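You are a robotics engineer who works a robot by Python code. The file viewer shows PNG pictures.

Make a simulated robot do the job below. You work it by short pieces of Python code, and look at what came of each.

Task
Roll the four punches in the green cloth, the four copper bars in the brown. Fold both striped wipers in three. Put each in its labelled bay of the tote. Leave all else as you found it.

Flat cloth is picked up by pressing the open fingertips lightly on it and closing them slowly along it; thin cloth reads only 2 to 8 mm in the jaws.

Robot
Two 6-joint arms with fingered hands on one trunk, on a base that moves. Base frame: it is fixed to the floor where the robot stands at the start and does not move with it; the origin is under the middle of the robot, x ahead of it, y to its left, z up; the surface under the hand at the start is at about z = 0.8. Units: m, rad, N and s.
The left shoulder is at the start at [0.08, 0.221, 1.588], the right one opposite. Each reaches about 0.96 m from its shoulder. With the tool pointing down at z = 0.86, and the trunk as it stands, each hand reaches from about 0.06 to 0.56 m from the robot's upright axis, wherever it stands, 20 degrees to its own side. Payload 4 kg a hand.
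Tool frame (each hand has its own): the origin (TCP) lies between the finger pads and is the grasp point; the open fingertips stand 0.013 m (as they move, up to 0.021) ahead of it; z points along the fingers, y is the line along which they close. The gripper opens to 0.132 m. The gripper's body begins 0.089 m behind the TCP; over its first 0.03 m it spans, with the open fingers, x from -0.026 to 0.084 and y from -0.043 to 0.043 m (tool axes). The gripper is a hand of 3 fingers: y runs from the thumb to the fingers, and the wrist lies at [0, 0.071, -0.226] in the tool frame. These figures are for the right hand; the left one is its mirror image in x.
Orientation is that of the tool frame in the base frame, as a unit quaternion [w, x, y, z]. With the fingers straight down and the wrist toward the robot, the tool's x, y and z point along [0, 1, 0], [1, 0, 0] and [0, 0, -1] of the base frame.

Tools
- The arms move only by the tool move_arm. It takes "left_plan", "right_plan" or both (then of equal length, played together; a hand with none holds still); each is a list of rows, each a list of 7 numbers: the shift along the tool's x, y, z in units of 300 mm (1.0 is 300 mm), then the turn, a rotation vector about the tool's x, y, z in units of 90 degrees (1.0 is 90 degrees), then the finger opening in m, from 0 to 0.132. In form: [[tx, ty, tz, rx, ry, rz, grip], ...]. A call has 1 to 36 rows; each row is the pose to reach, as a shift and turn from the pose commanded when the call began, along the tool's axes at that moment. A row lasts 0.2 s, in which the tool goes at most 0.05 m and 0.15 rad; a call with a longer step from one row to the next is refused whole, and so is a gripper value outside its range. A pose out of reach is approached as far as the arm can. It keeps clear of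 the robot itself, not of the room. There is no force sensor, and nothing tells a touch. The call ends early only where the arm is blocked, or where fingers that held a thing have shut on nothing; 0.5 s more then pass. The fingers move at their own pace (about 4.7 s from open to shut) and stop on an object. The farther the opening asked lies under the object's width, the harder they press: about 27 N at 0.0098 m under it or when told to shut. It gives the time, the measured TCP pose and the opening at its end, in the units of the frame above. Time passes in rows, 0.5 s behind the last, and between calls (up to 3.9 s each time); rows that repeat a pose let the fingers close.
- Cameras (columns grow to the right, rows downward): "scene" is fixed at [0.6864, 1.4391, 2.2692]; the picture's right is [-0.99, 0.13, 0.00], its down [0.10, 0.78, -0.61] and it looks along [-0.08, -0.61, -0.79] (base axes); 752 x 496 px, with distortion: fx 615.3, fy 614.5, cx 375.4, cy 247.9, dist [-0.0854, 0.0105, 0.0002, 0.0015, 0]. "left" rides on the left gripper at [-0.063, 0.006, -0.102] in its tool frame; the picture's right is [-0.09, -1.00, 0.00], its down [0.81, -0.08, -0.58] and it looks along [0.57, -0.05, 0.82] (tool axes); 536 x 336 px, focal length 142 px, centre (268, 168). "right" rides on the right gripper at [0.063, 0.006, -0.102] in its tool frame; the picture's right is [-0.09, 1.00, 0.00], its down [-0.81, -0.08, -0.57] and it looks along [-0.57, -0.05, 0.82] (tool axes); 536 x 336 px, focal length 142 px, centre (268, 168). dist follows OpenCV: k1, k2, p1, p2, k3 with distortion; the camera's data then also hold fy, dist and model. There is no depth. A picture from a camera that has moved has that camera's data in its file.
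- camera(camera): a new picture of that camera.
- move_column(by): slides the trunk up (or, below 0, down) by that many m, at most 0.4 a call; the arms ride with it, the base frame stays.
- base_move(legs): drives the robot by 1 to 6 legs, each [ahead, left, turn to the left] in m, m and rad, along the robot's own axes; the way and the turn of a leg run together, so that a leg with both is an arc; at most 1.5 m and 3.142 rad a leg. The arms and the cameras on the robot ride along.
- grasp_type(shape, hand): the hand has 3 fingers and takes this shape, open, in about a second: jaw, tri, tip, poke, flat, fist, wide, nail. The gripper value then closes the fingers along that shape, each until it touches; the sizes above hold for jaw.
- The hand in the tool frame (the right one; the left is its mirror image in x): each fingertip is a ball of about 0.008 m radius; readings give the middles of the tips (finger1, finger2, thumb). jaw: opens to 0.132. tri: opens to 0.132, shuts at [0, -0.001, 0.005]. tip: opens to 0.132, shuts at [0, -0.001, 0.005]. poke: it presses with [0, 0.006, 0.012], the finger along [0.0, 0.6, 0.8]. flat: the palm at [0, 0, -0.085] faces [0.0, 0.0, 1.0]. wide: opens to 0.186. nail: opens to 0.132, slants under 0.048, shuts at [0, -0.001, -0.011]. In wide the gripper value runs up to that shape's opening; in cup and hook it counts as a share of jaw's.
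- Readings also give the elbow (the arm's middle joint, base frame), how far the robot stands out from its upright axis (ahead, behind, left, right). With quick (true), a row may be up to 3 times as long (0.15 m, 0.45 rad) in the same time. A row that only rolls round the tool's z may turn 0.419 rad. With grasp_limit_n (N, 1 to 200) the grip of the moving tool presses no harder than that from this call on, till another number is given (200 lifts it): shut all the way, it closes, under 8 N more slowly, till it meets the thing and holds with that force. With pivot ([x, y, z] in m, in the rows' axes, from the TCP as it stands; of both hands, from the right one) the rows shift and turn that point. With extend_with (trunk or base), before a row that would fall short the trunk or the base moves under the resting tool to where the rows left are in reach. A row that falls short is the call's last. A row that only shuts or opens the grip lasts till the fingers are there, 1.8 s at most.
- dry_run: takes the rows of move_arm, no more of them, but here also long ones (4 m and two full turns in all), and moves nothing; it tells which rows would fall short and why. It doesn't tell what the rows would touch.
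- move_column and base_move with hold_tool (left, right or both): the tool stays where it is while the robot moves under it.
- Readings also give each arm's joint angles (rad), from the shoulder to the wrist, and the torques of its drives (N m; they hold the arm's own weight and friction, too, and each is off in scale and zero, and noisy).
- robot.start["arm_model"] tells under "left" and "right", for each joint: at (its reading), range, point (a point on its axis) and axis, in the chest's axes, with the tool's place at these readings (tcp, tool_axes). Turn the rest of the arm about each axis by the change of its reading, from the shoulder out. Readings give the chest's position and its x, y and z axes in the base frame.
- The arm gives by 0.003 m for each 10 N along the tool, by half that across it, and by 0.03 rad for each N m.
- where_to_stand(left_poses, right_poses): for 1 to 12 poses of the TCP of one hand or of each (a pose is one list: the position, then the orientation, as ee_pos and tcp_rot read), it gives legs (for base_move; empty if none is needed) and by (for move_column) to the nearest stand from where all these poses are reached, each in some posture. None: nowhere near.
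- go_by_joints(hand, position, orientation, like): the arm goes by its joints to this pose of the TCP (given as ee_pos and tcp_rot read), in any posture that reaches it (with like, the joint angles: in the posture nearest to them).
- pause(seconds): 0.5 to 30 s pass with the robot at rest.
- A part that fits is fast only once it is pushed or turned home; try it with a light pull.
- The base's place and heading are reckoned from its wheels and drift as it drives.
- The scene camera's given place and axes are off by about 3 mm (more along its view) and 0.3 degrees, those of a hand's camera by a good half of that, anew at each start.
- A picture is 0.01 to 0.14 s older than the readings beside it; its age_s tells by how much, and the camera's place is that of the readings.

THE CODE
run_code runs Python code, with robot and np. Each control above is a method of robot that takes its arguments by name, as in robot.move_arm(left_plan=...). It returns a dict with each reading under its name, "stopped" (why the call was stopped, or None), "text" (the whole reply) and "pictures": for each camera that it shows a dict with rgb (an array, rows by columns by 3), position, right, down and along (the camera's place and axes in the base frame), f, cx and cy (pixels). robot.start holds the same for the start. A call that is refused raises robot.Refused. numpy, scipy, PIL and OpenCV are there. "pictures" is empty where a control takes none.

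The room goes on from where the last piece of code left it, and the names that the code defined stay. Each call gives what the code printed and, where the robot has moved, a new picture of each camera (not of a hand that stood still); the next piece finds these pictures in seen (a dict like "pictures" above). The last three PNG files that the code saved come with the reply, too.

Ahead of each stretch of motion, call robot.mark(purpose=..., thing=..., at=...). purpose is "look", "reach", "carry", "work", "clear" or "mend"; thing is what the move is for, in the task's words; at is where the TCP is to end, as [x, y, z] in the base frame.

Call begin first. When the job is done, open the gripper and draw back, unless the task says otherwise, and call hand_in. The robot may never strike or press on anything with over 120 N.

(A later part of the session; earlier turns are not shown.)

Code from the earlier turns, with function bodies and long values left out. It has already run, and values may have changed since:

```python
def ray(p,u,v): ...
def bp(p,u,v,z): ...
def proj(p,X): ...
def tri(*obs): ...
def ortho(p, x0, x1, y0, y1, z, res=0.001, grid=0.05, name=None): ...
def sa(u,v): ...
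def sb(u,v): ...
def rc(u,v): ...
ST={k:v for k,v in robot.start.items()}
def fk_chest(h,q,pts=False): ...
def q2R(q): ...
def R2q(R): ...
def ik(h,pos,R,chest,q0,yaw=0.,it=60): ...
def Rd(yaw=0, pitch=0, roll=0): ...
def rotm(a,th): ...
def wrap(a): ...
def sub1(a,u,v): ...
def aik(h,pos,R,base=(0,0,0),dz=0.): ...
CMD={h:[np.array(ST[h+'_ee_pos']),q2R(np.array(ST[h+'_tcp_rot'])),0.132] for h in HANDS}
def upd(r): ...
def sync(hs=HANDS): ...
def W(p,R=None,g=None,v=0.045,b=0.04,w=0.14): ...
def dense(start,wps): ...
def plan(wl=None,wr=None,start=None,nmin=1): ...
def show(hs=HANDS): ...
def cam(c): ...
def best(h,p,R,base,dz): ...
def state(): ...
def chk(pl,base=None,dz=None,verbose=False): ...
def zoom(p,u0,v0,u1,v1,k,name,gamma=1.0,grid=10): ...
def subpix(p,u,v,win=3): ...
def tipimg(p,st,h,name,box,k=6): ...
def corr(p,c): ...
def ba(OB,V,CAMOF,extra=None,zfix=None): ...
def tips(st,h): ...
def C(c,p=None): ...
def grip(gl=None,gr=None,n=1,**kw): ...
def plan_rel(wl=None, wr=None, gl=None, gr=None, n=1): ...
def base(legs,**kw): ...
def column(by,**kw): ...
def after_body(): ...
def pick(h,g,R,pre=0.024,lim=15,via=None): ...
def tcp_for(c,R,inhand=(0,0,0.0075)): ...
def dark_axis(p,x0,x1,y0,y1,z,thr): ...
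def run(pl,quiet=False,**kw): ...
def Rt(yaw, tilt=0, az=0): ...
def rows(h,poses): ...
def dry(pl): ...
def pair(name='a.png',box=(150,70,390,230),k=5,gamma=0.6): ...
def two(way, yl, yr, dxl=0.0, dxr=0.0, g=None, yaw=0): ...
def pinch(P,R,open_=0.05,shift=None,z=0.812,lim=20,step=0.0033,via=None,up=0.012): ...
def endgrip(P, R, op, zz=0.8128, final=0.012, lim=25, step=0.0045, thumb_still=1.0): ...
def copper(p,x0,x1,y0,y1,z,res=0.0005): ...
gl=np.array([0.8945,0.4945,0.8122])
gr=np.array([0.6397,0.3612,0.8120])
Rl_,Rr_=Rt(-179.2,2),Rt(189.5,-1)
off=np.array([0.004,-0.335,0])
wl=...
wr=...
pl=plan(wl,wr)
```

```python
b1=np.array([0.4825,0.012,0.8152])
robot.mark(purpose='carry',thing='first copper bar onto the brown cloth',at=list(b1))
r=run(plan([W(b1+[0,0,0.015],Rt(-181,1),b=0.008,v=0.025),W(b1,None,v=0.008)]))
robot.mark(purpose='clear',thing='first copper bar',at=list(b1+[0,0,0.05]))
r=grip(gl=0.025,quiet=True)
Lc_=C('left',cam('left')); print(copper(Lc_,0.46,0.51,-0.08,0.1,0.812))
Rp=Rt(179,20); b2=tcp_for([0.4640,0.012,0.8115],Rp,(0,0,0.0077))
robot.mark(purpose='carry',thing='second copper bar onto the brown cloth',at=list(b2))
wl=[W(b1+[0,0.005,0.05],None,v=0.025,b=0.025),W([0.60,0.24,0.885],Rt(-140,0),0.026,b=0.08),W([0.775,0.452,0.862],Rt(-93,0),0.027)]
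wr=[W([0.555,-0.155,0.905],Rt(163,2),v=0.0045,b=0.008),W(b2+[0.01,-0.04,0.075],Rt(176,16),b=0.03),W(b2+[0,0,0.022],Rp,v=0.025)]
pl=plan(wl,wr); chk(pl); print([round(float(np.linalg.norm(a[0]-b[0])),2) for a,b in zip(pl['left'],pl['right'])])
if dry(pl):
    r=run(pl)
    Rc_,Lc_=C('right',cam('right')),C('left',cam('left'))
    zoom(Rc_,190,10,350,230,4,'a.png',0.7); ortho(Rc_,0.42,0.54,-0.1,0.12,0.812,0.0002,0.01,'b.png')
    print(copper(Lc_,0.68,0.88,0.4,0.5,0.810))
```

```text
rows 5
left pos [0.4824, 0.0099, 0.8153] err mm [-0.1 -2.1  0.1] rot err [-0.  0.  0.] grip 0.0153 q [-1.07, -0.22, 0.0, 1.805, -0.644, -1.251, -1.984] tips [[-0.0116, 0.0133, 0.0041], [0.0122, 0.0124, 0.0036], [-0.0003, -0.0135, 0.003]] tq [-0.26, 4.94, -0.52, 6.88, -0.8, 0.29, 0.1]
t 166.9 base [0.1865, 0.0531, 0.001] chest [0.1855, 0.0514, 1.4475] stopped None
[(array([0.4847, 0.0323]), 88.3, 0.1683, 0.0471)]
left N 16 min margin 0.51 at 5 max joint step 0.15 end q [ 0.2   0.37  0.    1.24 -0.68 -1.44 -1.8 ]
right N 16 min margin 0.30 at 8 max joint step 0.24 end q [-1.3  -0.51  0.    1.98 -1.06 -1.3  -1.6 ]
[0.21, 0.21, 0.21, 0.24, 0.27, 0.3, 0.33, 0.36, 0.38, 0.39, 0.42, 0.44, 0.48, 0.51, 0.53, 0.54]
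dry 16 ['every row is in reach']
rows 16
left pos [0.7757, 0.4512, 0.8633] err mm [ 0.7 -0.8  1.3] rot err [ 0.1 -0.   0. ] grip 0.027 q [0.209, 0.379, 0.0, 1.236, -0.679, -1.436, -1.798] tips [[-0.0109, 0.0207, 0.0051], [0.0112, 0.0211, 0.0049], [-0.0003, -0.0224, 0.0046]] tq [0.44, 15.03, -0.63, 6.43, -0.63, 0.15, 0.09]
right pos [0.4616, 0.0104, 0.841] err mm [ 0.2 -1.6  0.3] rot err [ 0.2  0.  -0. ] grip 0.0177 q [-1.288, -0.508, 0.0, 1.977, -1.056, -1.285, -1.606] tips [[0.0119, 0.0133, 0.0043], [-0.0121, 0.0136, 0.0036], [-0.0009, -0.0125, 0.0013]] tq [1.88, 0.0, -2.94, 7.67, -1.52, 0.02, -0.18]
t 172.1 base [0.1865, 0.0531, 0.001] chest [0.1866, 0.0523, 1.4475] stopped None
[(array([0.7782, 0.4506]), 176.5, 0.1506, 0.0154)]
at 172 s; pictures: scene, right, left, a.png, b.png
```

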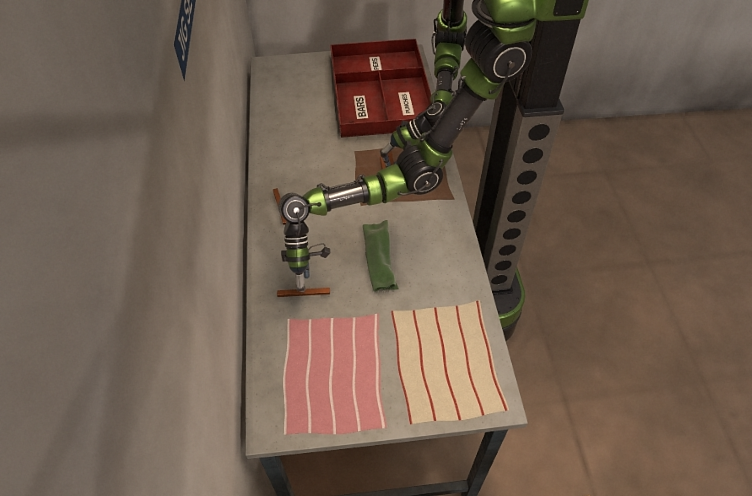

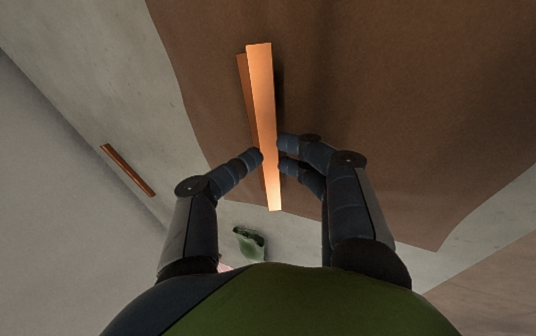

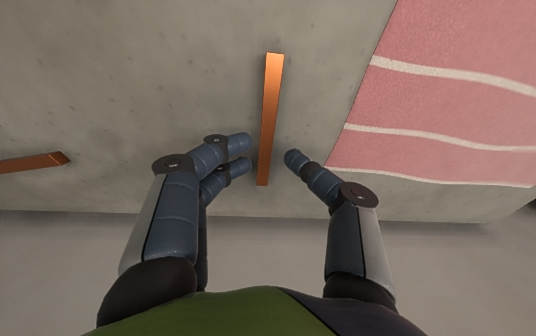

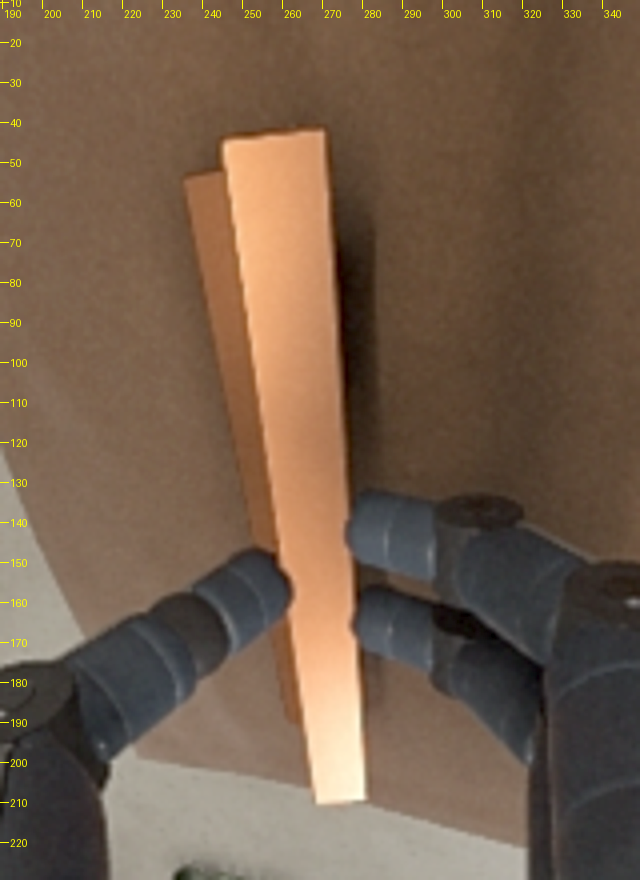

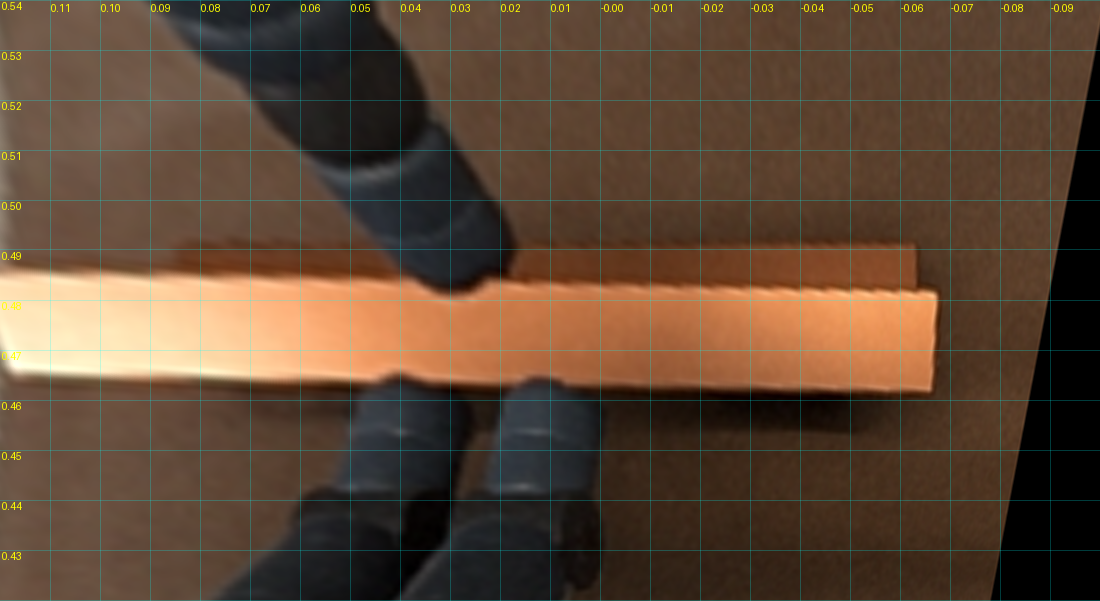

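```python
Rp=Rt(180.3,20); b2=tcp_for([0.4657,0.013,0.8112],Rp,(0,0,0.0077))
gl=np.array([0.7777,0.4512,0.8112]); Rl_=Rd(-93.5,1)
pl=plan([W(gl+[0,0,0.018],Rl_,0.026,b=0.008,v=0.025),W(gl,None,0.025,v=0.01)],[W(b2+[0,0,0.008],Rp,v=0.01,b=0.004),W(b2,None,v=0.006)])
pl['left']+=[[gl,Rl_,0.025],[gl,Rl_,0.0]]; pl['right']+=[[b2,Rp,0.0],[b2,Rp,0.023]]
r=run(pl,grasp_limit_n=20)
g4b=np.array([0.833,0.114,0.812])
robot.mark(purpose='reach',thing='fourth copper bar',at=list(g4b))
wl=[W(gl+[0,0,0.03],None,v=0.009,b=0.012),W([0.72,0.40,0.885],Rt(-115,0),v=0.03,b=0.03),W([0.56,0.30,0.89],Rt(-170,8))]
wr=[W(b2+[-0.003,0,0.045],None,0.025,v=0.02,b=0.02),W([0.64,0.05,0.88],Rt(185,8),b=0.06),W(g4b+[0,0,0.048],Rt(190.8,0),0.027)]
pl=plan(wl,wr); chk(pl)
if dry(pl):
    r=run(pl)
    Rc_=C('right',cam('right')); print(copper(Rc_,0.78,0.88,0.0,0.22,0.810))
    ortho(C('scene',cam('scene')),0.25,0.65,-0.15,0.2,0.807,0.0004,0.02,'a.png')
```

```text
rows 6
left pos [0.7785, 0.4496, 0.8138] err mm [ 0.8 -1.6  2.6] rot err [-0.  -0.1 -0.1] grip 0.0144 q [0.215, 0.412, 0.0, 1.042, -0.679, -1.306, -1.71] tips [[-0.0127, 0.013, 0.0054], [0.0127, 0.0128, 0.0047], [0.0008, -0.0143, 0.0037]] tq [0.11, 13.47, -0.47, 5.38, -0.33, -0.18, 0.03]
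right pos [0.4627, 0.0121, 0.8192] err mm [-0.4 -0.9  0.8] rot err [ 0.2  0.  -0.2] grip 0.0216 q [-1.279, -0.49, 0.0, 1.902, -1.07, -1.239, -1.576] tips [[0.0119, 0.0155, 0.0042], [-0.0118, 0.0164, 0.004], [0.0004, -0.0161, 0.0016]] tq [1.58, -0.67, -3.02, 5.56, -1.04, -0.15, -0.14]
t 174.9 base [0.1865, 0.0531, 0.001] chest [0.1859, 0.0522, 1.4475] stopped None
left N 15 min margin 0.01 at 14 max joint step 0.16 end q [ 0.06 -0.51  0.    2.2  -0.08 -0.85 -3.  ]
right N 15 min margin 0.27 at 14 max joint step 0.18 end q [-0.49  0.53  0.    0.98 -0.26 -0.85 -2.73]
dry 15 ['every row is in reach']
rows 15
left pos [0.5602, 0.2987, 0.8908] err mm [ 0.2 -1.3  0.8] rot err [-0.1 -0.2  0.2] grip 0.0141 q [0.066, -0.511, 0.0, 2.203, -0.086, -0.853, -2.993] tips [[-0.0127, 0.013, 0.0054], [0.0127, 0.0128, 0.0047], [-0.0001, -0.0135, 0.0028]] tq [0.15, 0.12, -0.45, 7.3, -0.27, 0.87, 0.15]
right pos [0.8332, 0.113, 0.8598] err mm [ 0.2 -1.  -0.2] rot err [ 0.2  0.  -0.1] grip 0.0264 q [-0.492, 0.543, 0.0, 0.965, -0.258, -0.846, -2.728] tips [[0.0126, 0.0211, 0.0043], [-0.0123, 0.0204, 0.0053], [0.0003, -0.0215, 0.0045]] tq [1.42, 18.25, -3.02, 7.16, -0.64, 0.33, -0.16]
t 179.0 base [0.1865, 0.0531, 0.001] chest [0.1867, 0.0532, 1.4475] stopped None
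[(array([0.8343, 0.1133]), 100.9, 0.1491, 0.0155)]
at 179 s; pictures: scene, right, left, a.png
```

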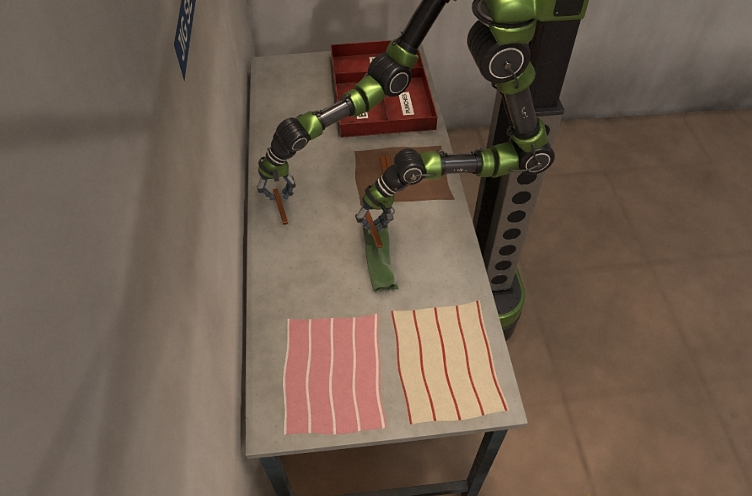

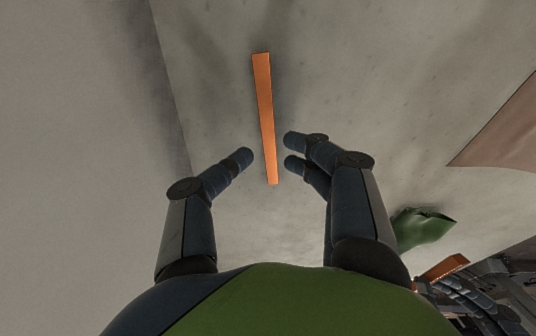

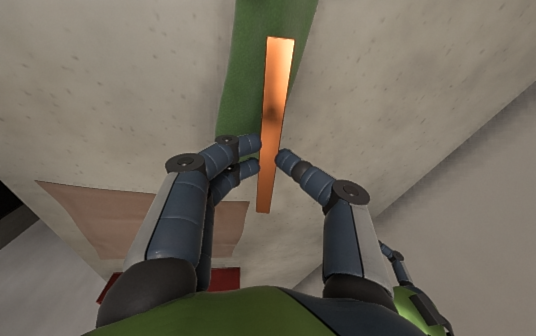

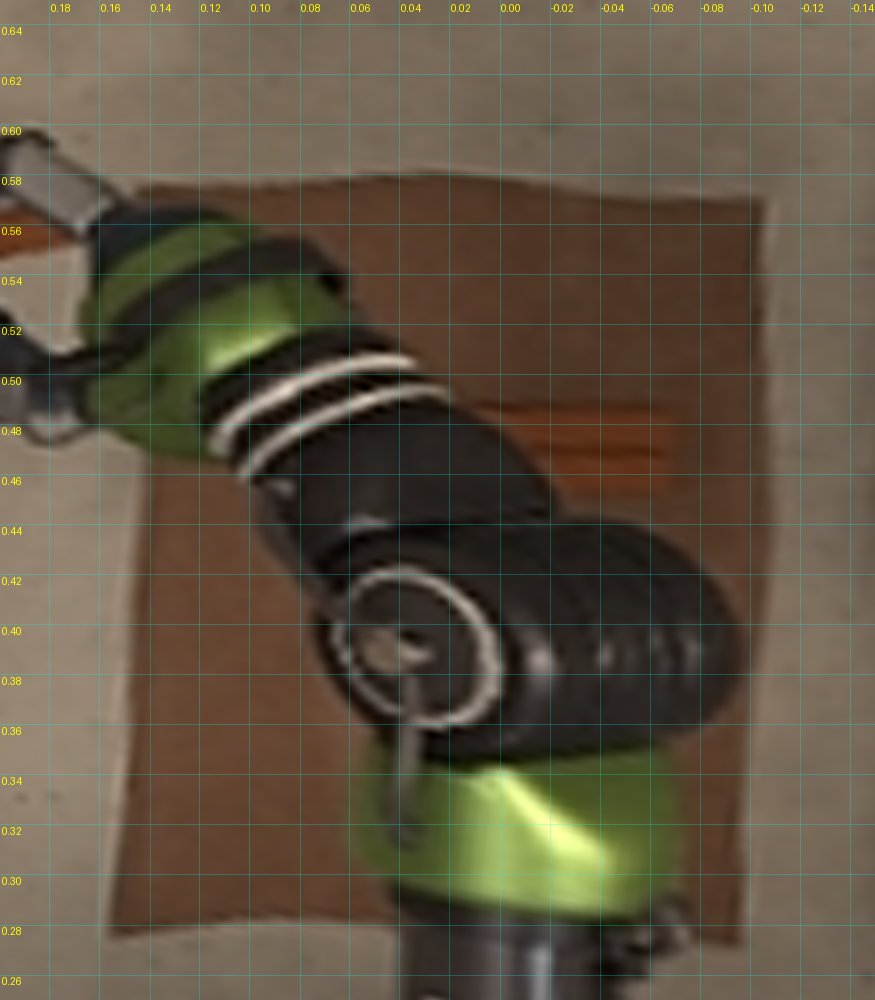

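```python
g4b=np.array([0.8340,0.1143,0.8115])
r=pick('right',g4b,Rt(190.9,-1),pre=0.025,lim=20)
assert 0.012<ST['right_grip_width']<0.021
Rp=Rt(180.3,20); b3=tcp_for([0.4492,0.013,0.8112],Rp,(0,0,0.0080))
robot.mark(purpose='carry',thing='third copper bar onto the brown cloth',at=list(b3))
pl=plan(None,[W(g4b+[0,0,0.03],None,v=0.009,b=0.012),W([0.76,0.095,0.875],Rt(188,3),v=0.04,b=0.04),W(b3+[0.03,0,0.05],Rt(181,18),b=0.03),W(b3+[0,0,0.016],Rp,v=0.02)])
chk(pl)
if dry(pl):
    r=run(pl); Rc_=C('right',cam('right'))
    zoom(Rc_,190,10,350,230,4,'a.png',0.7); ortho(Rc_,0.42,0.54,-0.1,0.12,0.812,0.0002,0.01,'b.png')
```

```text
rows 6
right pos [0.8347, 0.1135, 0.8138] err mm [ 0.7 -0.8  2.3] rot err [ 0.3 -0.3 -0.2] grip 0.0132 q [-0.49, 0.614, 0.0, 0.705, -0.3, -0.674, -2.663] tips [[0.0126, 0.0135, 0.0053], [-0.012, 0.0137, 0.0049], [-0.0011, -0.0144, 0.0035]] tq [1.19, 16.88, -2.9, 4.27, -0.43, -0.24, -0.12]
t 181.7 base [0.1865, 0.0531, 0.001] chest [0.1865, 0.0532, 1.4475] stopped None
right N 16 min margin 0.29 at 2 max joint step 0.21 end q [-1.38 -0.52  0.    1.96 -1.06 -1.34 -1.56]
dry 16 ['every row is in reach']
rows 16
right pos [0.4466, 0.0118, 0.8352] err mm [ 0.1 -1.2  0.5] rot err [-0.   0.2 -0.1] grip 0.0132 q [-1.358, -0.511, 0.0, 1.963, -1.058, -1.325, -1.58] tips [[0.0126, 0.0135, 0.0053], [-0.012, 0.0137, 0.0049], [-0.0001, -0.013, 0.0033]] tq [1.93, 0.44, -3.05, 7.17, -1.54, -0.07, -0.21]
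t 186.2 base [0.1865, 0.0531, 0.001] chest [0.1849, 0.0519, 1.4475] stopped None
at 186 s; pictures: scene, right, a.png, b.png
```

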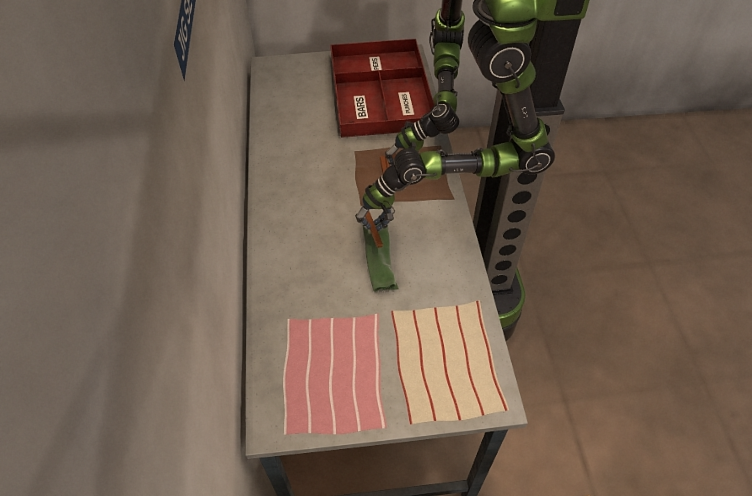

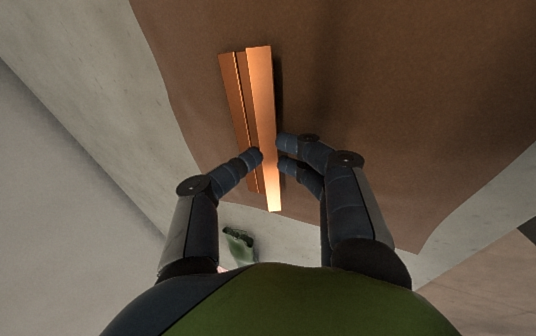

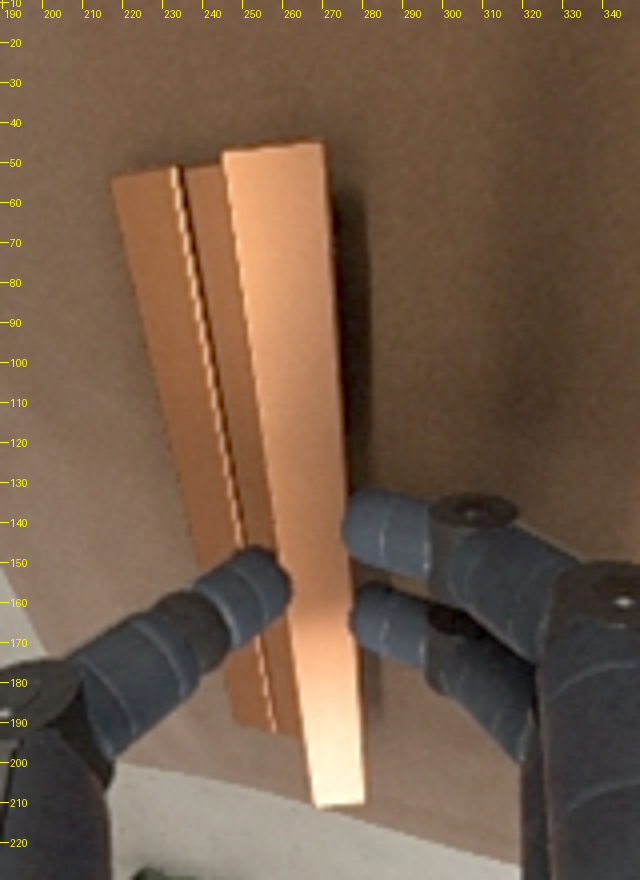

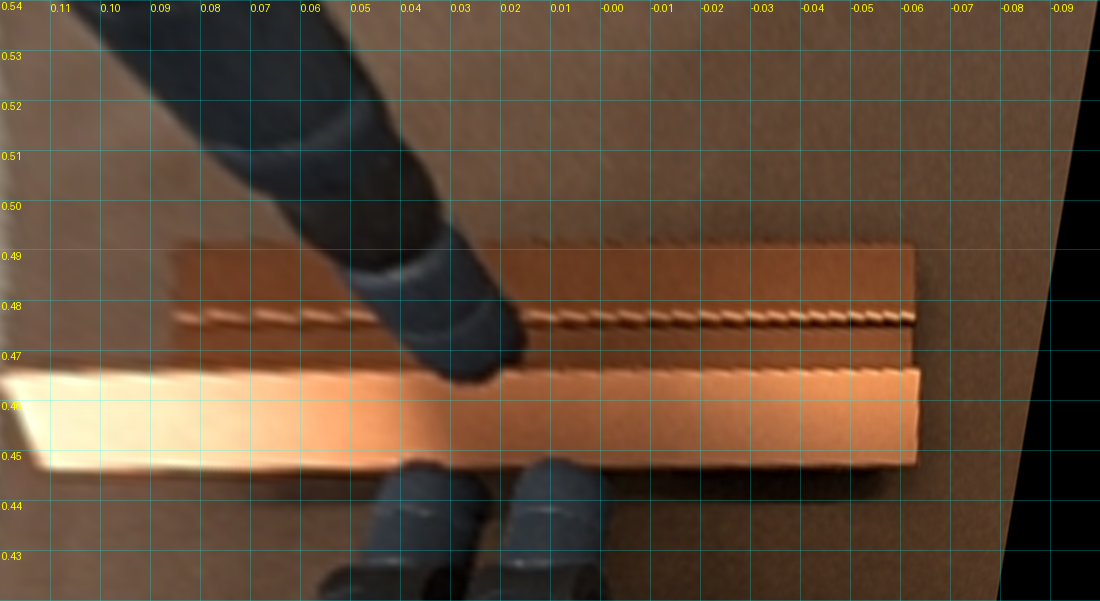

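```python
b3=tcp_for([0.4496,0.0128,0.8110],Rp,(0,0,0.0085))
pl=plan(None,[W(b3,Rp,v=0.007)]); pl['right']+=[[b3,Rp,0.0],[b3,Rp,0.022]]
r=run(pl)
b4=np.array([0.4668,0.013,0.8258])
robot.mark(purpose='carry',thing='last copper bar onto the brown cloth',at=list(b4))
wr=[W(b3+[-0.003,0,0.045],None,0.025,v=0.02,b=0.02),W([0.54,-0.125,0.885],Rt(168,2),0.034)]
wl=[W([0.555,0.285,0.89],Rt(-171,7),v=0.005,b=0.008),W(b4+[0.01,0.05,0.05],Rt(-180,1),b=0.03),W(b4+[0,0,0.012],Rt(-180.5,1),v=0.02)]
pl=plan(wl,wr); chk(pl); print([round(float(np.linalg.norm(a[0]-b[0])),2) for a,b in zip(pl['left'],pl['right'])])
if dry(pl):
    r=run(pl); Lc_=C('left',cam('left'))
    zoom(Lc_,190,10,350,230,4,'a.png',0.7); ortho(Lc_,0.42,0.54,-0.1,0.12,0.812,0.0002,0.01,'b.png')
```

```text
rows 5
right pos [0.4468, 0.0118, 0.8193] err mm [ 0.1 -1.   0.3] rot err [ 0.1 -0.  -0. ] grip 0.0234 q [-1.36, -0.501, 0.0, 1.908, -1.072, -1.304, -1.534] tips [[0.0122, 0.0184, 0.0046], [-0.0123, 0.0179, 0.0045], [0.001, -0.019, 0.0028]] tq [1.53, -0.8, -2.91, 6.11, -0.98, -0.17, -0.19]
t 188.3 base [0.1865, 0.0531, 0.001] chest [0.1848, 0.052, 1.4475] stopped None
left N 14 min margin 0.03 at 0 max joint step 0.20 end q [-1.13 -0.24  0.    1.89 -0.65 -1.34 -1.97]
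right N 14 min margin 0.36 at 10 max joint step 0.18 end q [-0.28 -0.49  0.    2.2  -0.36 -1.07 -2.58]
[0.31, 0.3, 0.3, 0.29, 0.27, 0.24, 0.21, 0.19, 0.17, 0.16, 0.16, 0.16, 0.16, 0.16]
dry 14 ['every row is in reach']
rows 14
left pos [0.4666, 0.0111, 0.8374] err mm [-0.2 -1.9 -0.4] rot err [0.1 0.1 0.2] grip 0.0138 q [-1.117, -0.243, 0.0, 1.888, -0.649, -1.337, -1.976] tips [[-0.0114, 0.0117, 0.0047], [0.0122, 0.0121, 0.0048], [-0.0002, -0.0153, 0.0027]] tq [0.49, 4.55, -0.75, 7.45, -0.77, 0.34, 0.16]
right pos [0.5399, -0.1271, 0.8844] err mm [-0.1 -2.1 -0.6] rot err [ 0.3 -0.1 -0. ] grip 0.0318 q [-0.278, -0.476, 0.0, 2.189, -0.356, -1.063, -2.583] tips [[0.0122, 0.0249, 0.0056], [-0.0118, 0.0252, 0.0061], [-0.0001, -0.0261, 0.0032]] tq [1.47, 0.18, -3.12, 7.0, -0.74, 0.37, -0.12]
t 192.1 base [0.1865, 0.0531, 0.001] chest [0.185, 0.0514, 1.4475] stopped None
at 192 s; pictures: scene, right, left, a.png, b.png
```

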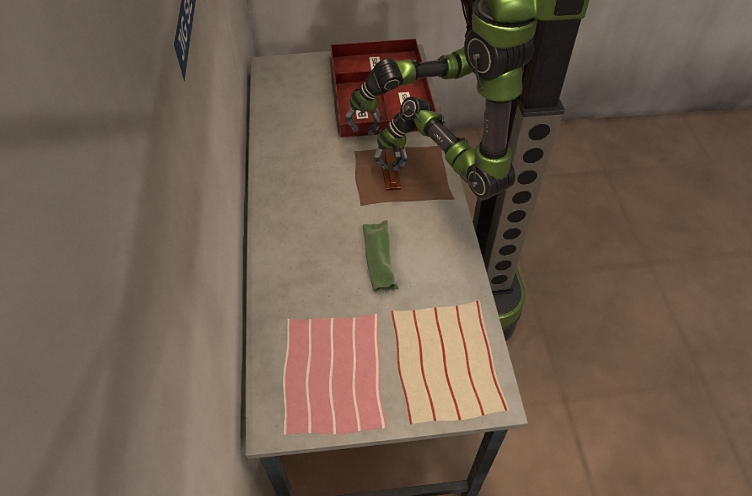

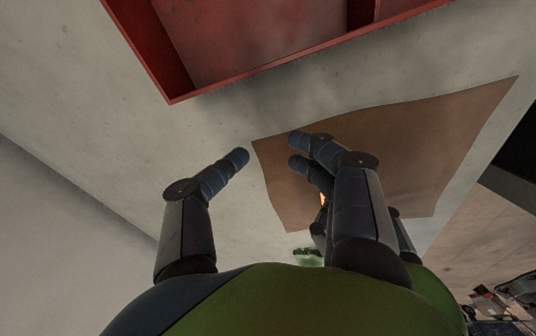

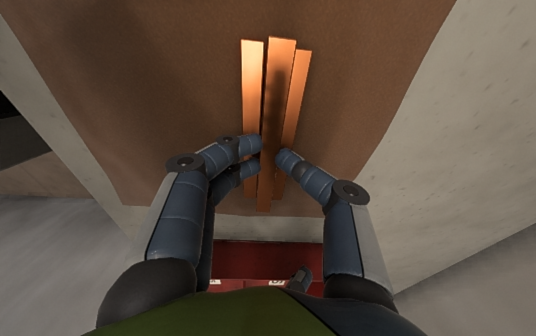

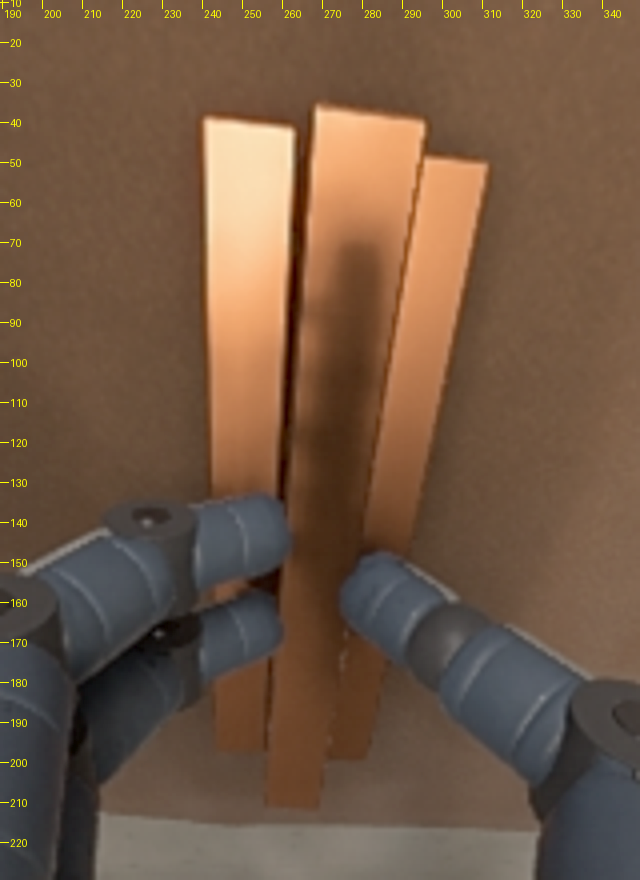

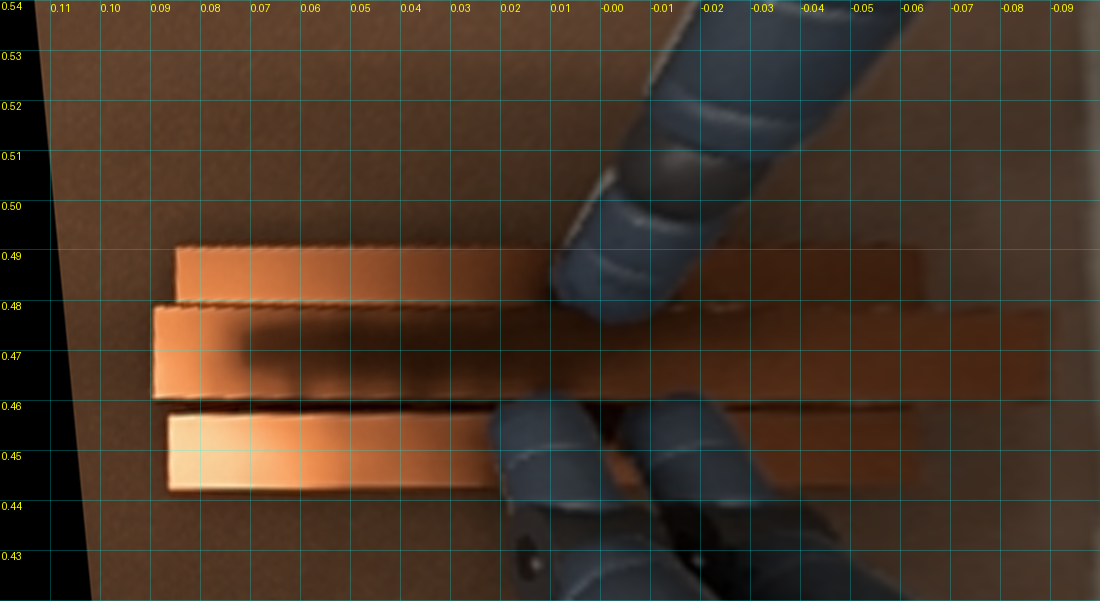

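```python
import time
show()
print(CMD)
```

```text
left pos [0.4666, 0.0111, 0.8374] err mm [-0.2 -1.9 -0.4] rot err [0.1 0.1 0.2] grip 0.0138 q [-1.117, -0.243, 0.0, 1.888, -0.649, -1.337, -1.976] tips [[-0.0114, 0.0117, 0.0047], [0.0122, 0.0121, 0.0048], [-0.0002, -0.0153, 0.0027]] tq [0.49, 4.55, -0.75, 7.45, -0.77, 0.34, 0.16]
right pos [0.5399, -0.1271, 0.8844] err mm [-0.1 -2.1 -0.6] rot err [ 0.3 -0.1 -0. ] grip 0.0318 q [-0.278, -0.476, 0.0, 2.189, -0.356, -1.063, -2.583] tips [[0.0122, 0.0249, 0.0056], [-0.0118, 0.0252, 0.0061], [-0.0001, -0.0261, 0.0032]] tq [1.47, 0.18, -3.12, 7.0, -0.74, 0.37, -0.12]
t 192.1 base [0.1865, 0.0531, 0.001] chest [0.185, 0.0514, 1.4475] stopped None
{'left': [array([0.4668, 0.013 , 0.8378]), array([[-0.0087, -0.9998,  0.0175],
       [-1.    ,  0.0087,  0.    ],
       [-0.0002, -0.0175, -0.9998]]), 0.0], 'right': [array([ 0.54 , -0.125,  0.885]), array([[-0.2078, -0.9776,  0.0349],
       [-0.9781,  0.2079, -0.    ],
       [-0.0073, -0.0341, -0.9994]]), 0.034]}
at 192 s; pictures: none, as the robot has not moved
```

```python
ps=cam('scene'); pl_=cam('left'); pr_=cam('right')
from PIL import Image
Image.fromarray(ps['rgb']).resize((1504,992),Image.LANCZOS).save('s.png')
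Image.fromarray(pl_['rgb']).resize((1072,672),Image.LANCZOS).save('l.png')
Image.fromarray(pr_['rgb']).resize((1072,672),Image.LANCZOS).save('r.png')
```

```text
at 192 s; pictures: s.png, l.png, r.png
```

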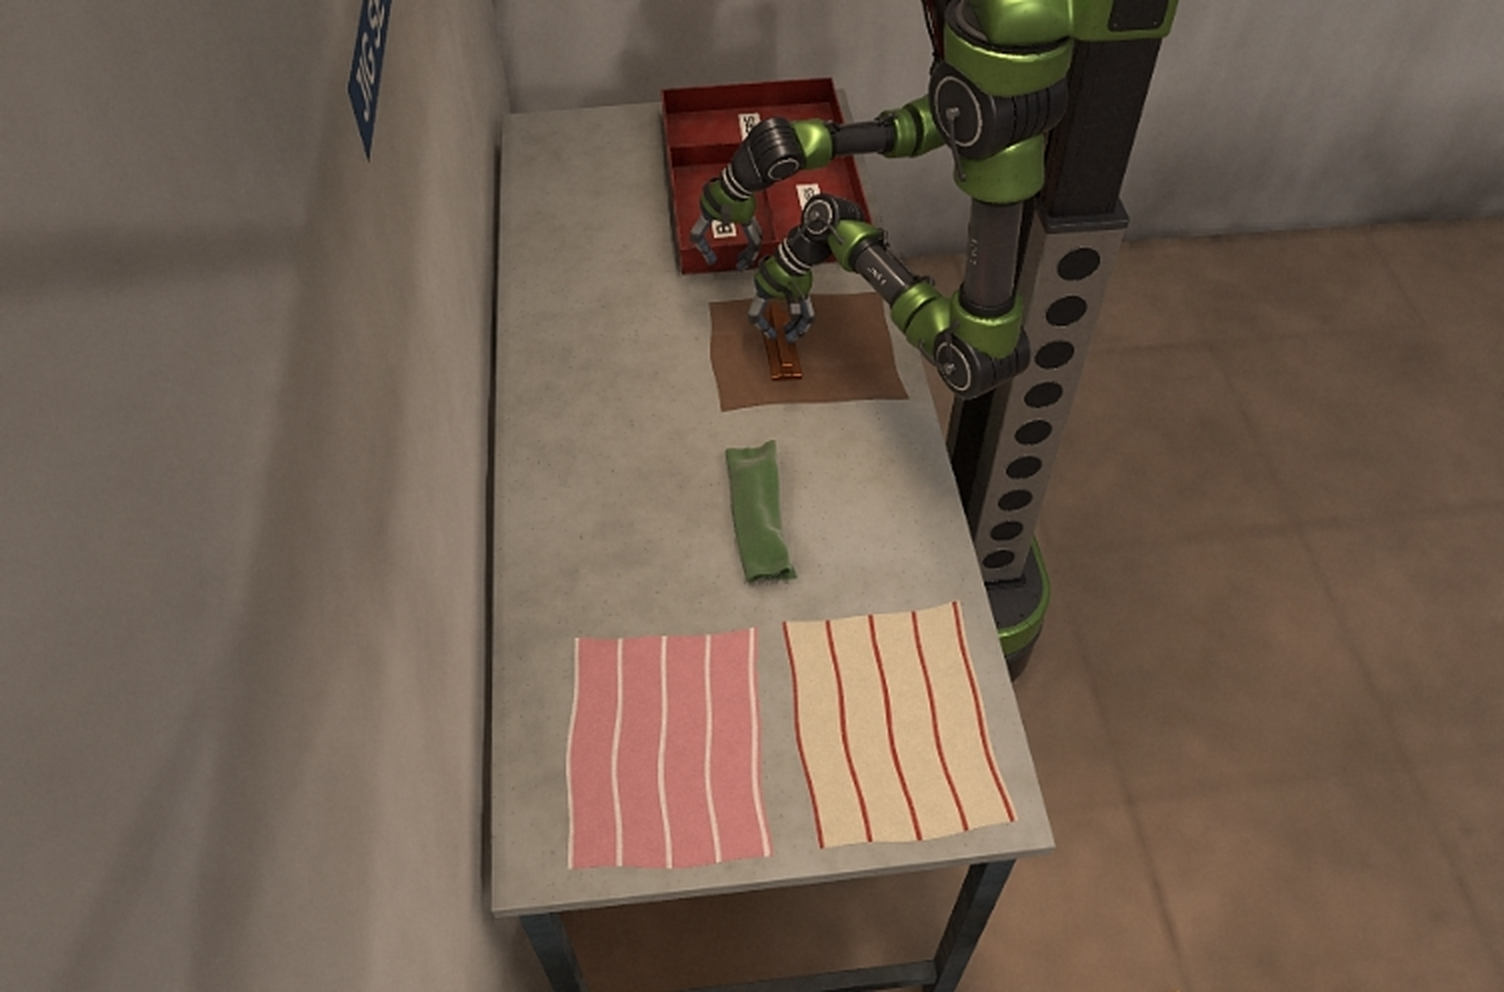

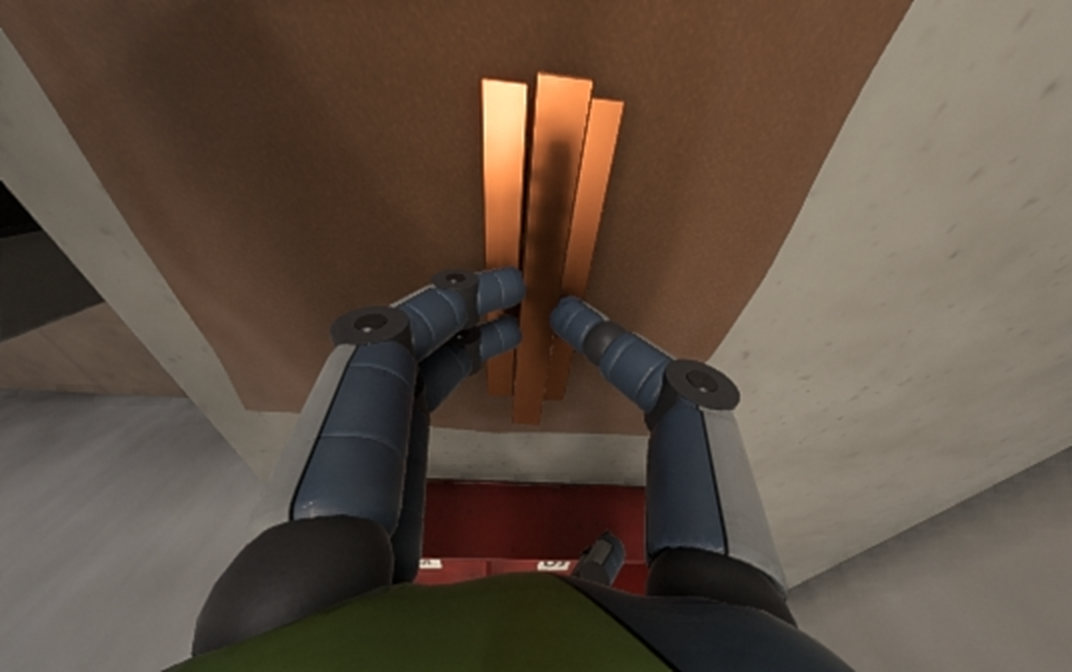

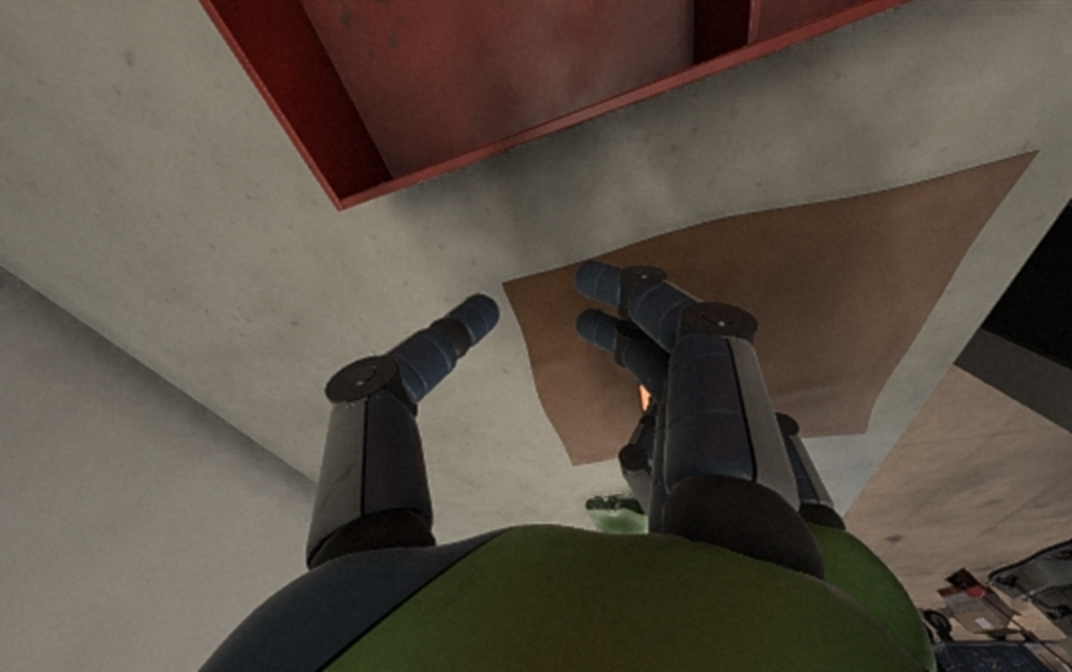

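```python
robot.mark(purpose='carry',thing='fourth copper bar',at=list(map(float,b4)))
pl=plan([W(b4,None,0.0,v=0.007)],None)
pl['left'].append(list(pl['left'][-1]))
r=run(pl)
pair('a.png')
```

```text
rows 3
left pos [0.4668, 0.0118, 0.827] err mm [ 0.  -1.2  1.2] rot err [ 0.1 -0.1  0.1] grip 0.0138 q [-1.115, -0.243, 0.0, 1.857, -0.654, -1.311, -1.958] tips [[-0.0114, 0.0117, 0.0047], [0.0122, 0.0121, 0.0048], [-0.0002, -0.0153, 0.0027]] tq [0.28, 4.32, -0.94, 6.14, -0.42, 0.4, 0.22]
t 192.8 base [0.1865, 0.0531, 0.001] chest [0.1849, 0.0516, 1.4475] stopped None
at 193 s; pictures: scene, left, a.png
```

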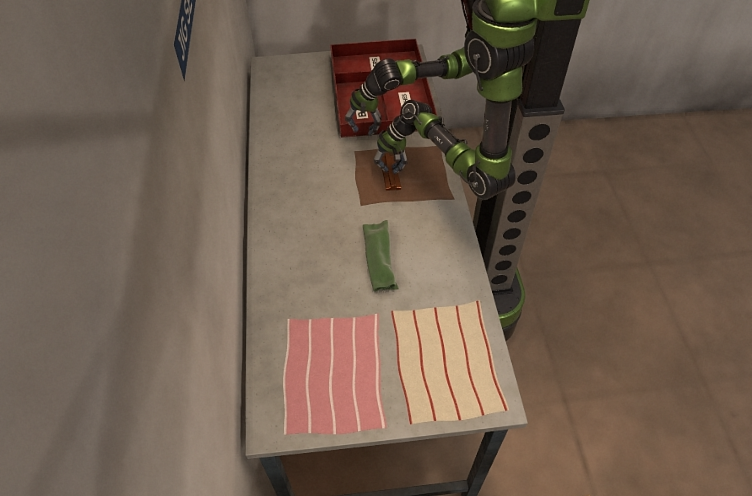

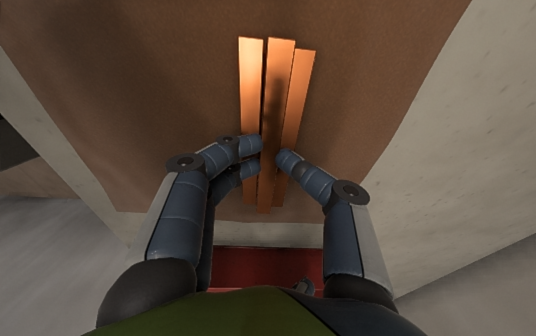

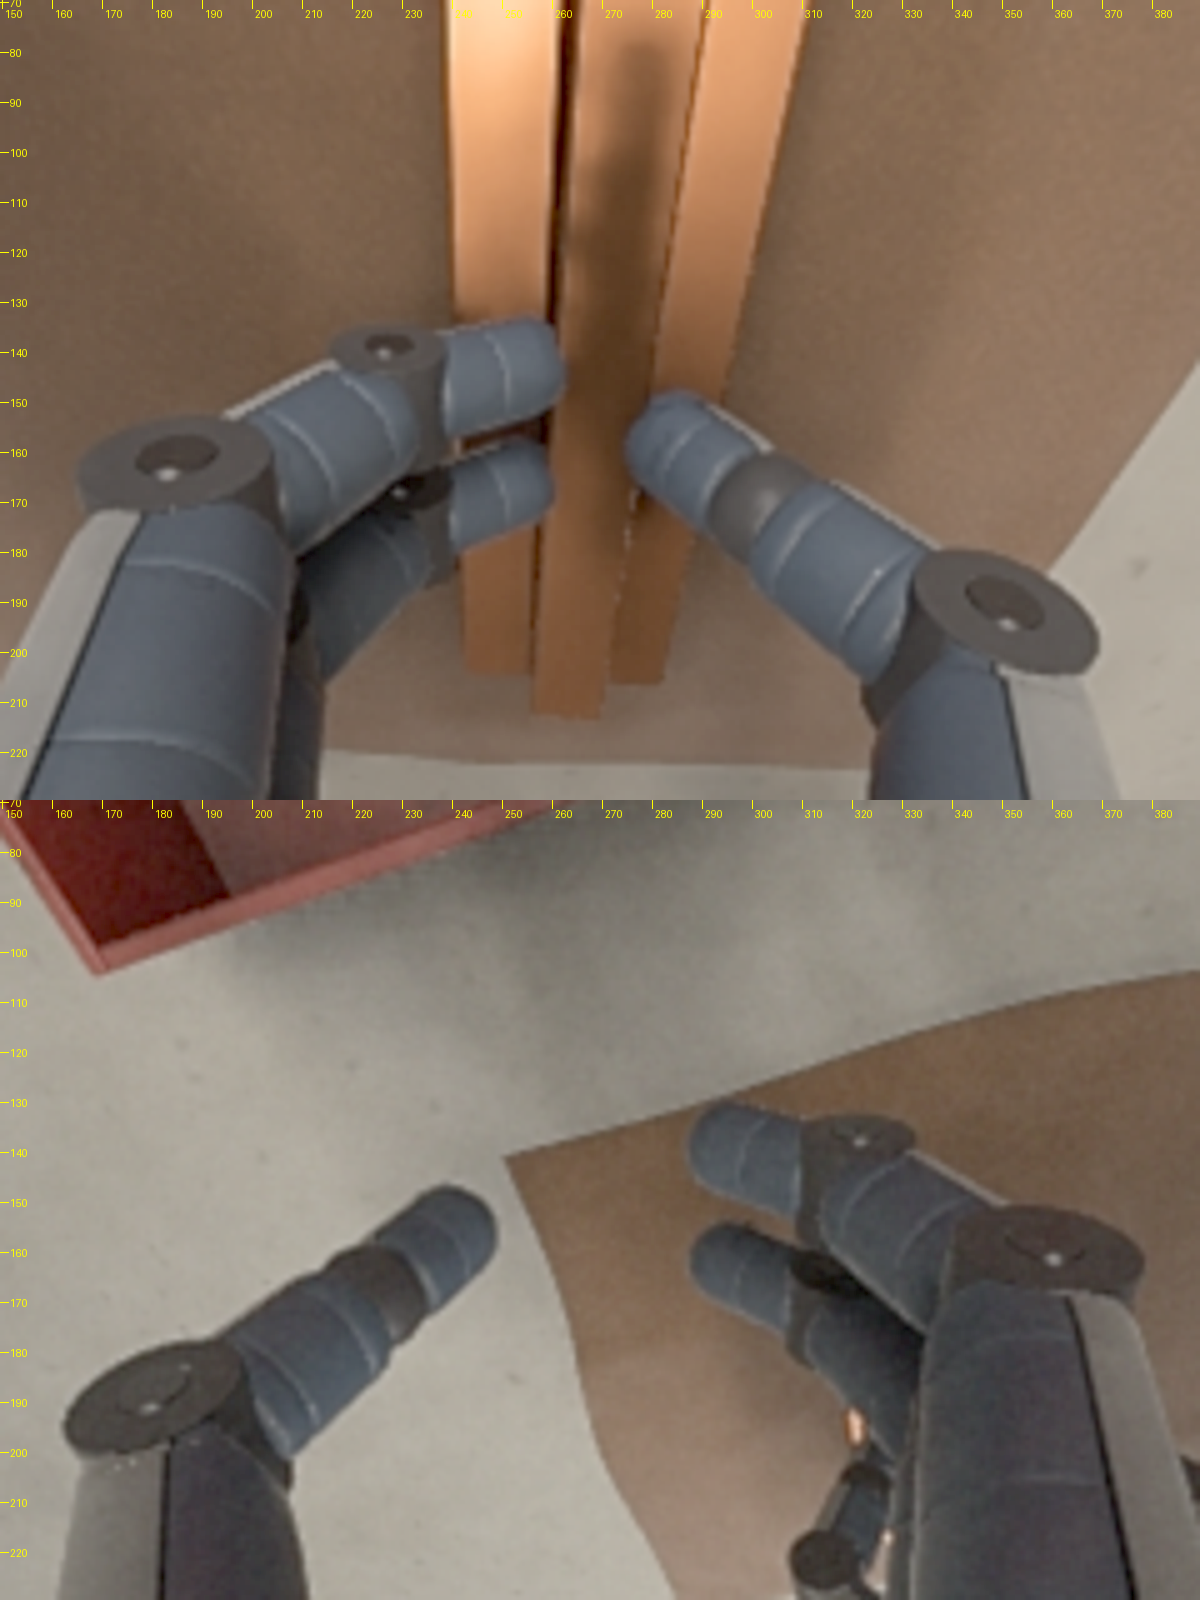

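```python
robot.mark(purpose='clear',thing='fourth copper bar',at=[0.535,0.112,0.87])
pl=plan_rel([W(b4+[0,0,0.03],None,0.026,v=0.02,b=0.015),W([0.535,0.112,0.87],Rt(-180,2),0.034)],None,gl=0.025,n=1)
chk(pl); 
if dry(pl): run(pl)
```

```text
left N 7 min margin 0.50 at 6 max joint step 0.14 end q [-0.72 -0.35  0.    2.07 -0.5  -1.16 -2.36]
dry 7 ['every row is in reach']
rows 7
left pos [0.5348, 0.1107, 0.8704] err mm [-0.2 -1.3  0.4] rot err [ 0.2 -0.   0.2] grip 0.0324 q [-0.705, -0.349, 0.0, 2.063, -0.497, -1.164, -2.367] tips [[-0.0123, 0.025, 0.0047], [0.0113, 0.0248, 0.0052], [-0.0003, -0.0259, 0.0038]] tq [-0.47, 1.99, -0.41, 7.04, -0.48, 0.33, 0.12]
t 195.7 base [0.1865, 0.0531, 0.001] chest [0.1848, 0.0518, 1.4475] stopped None
at 196 s; pictures: scene, left
```

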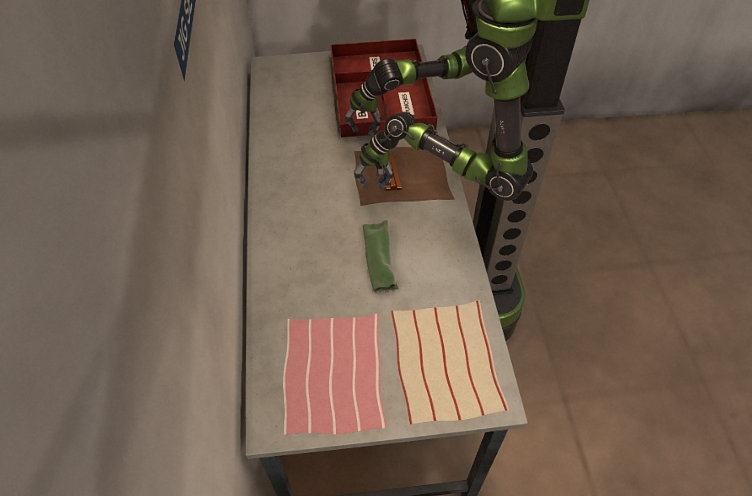

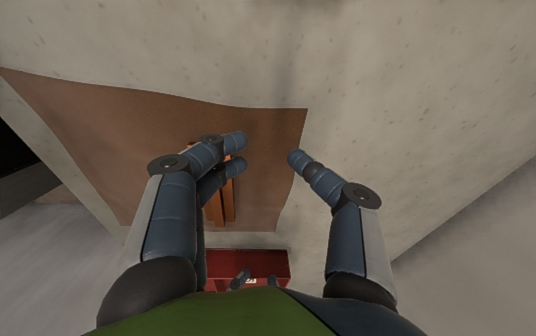

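```python
seq=[(0.55,0.812,2),(0.528,0.842,3),(0.492,0.866,15),(0.455,0.858,30),(0.434,0.826,38),(0.45,0.8235,0),(0.38,0.823,0),(0.32,0.812,0),(0.35,0.845,0),(0.388,0.886,-2),(0.442,0.903,-6),(0.50,0.88,-10),(0.533,0.826,-12),(0.465,0.92,2),(0.465,0.92,54),(0.562,0.829,54),(0.524,0.829,10)]
for bx,by in[(0.1865,0.0531),(0.12,0.03),(0.08,0.012),(0.04,0.012),(0.0,0.012)]:
    for h,y,yaw in(('left',0.11,-180),('right',-0.086,180)):
        ms=[]
        for x,z,t in seq:
            s=aik(h,[x,y,z],Rt(yaw,t),(bx,by,0),-0.14); ms.append(s[1][0] if s else -9)
        print(bx,h,np.round(ms,2))
ortho(C('left',cam('left')),0.25,0.65,-0.16,0.2,0.801,0.0004,0.02,'l.png')
ortho(C('right',cam('right')),0.25,0.65,-0.16,0.2,0.801,0.0004,0.02,'r.png')
```

```text
0.1865 left [0.69 0.57 0.48 0.38 0.13 0.54 0.5  0.19 0.37 0.31 0.31 0.46 0.49 0.27 0.14 0.71 0.61]
0.1865 right [ 0.37  0.42  0.4   0.38 -0.02  0.46  0.38  0.09  0.33  0.22  0.22  0.26  0.21  0.18 -0.01  0.59  0.53]
0.12 left [0.47 0.49 0.52 0.59 0.57 0.59 0.51 0.51 0.42 0.33 0.37 0.34 0.32 0.33 0.56 0.79 0.66]
0.12 right [0.34 0.36 0.49 0.51 0.52 0.52 0.48 0.45 0.38 0.29 0.33 0.23 0.21 0.29 0.48 0.69 0.52]
0.08 left [0.35 0.36 0.56 0.6  0.6  0.48 0.53 0.51 0.43 0.36 0.34 0.24 0.22 0.37 0.57 0.68 0.5 ]
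0.08 right [0.35 0.36 0.56 0.6  0.6  0.48 0.53 0.51 0.43 0.36 0.34 0.24 0.22 0.37 0.57 0.68 0.5 ]
0.04 left [0.3  0.3  0.52 0.65 0.66 0.4  0.57 0.55 0.48 0.42 0.27 0.2  0.19 0.3  0.63 0.6  0.43]
0.04 right [0.3  0.3  0.52 0.65 0.66 0.4  0.57 0.55 0.48 0.42 0.27 0.2  0.19 0.3  0.63 0.6  0.43]
0.0 left [0.26 0.26 0.44 0.7  0.73 0.34 0.46 0.59 0.51 0.35 0.23 0.17 0.17 0.25 0.71 0.53 0.37]
0.0 right [0.26 0.26 0.44 0.7  0.73 0.34 0.46 0.59 0.51 0.35 0.23 0.17 0.17 0.25 0.71 0.53 0.37]
at 196 s; pictures: l.png, r.png
```

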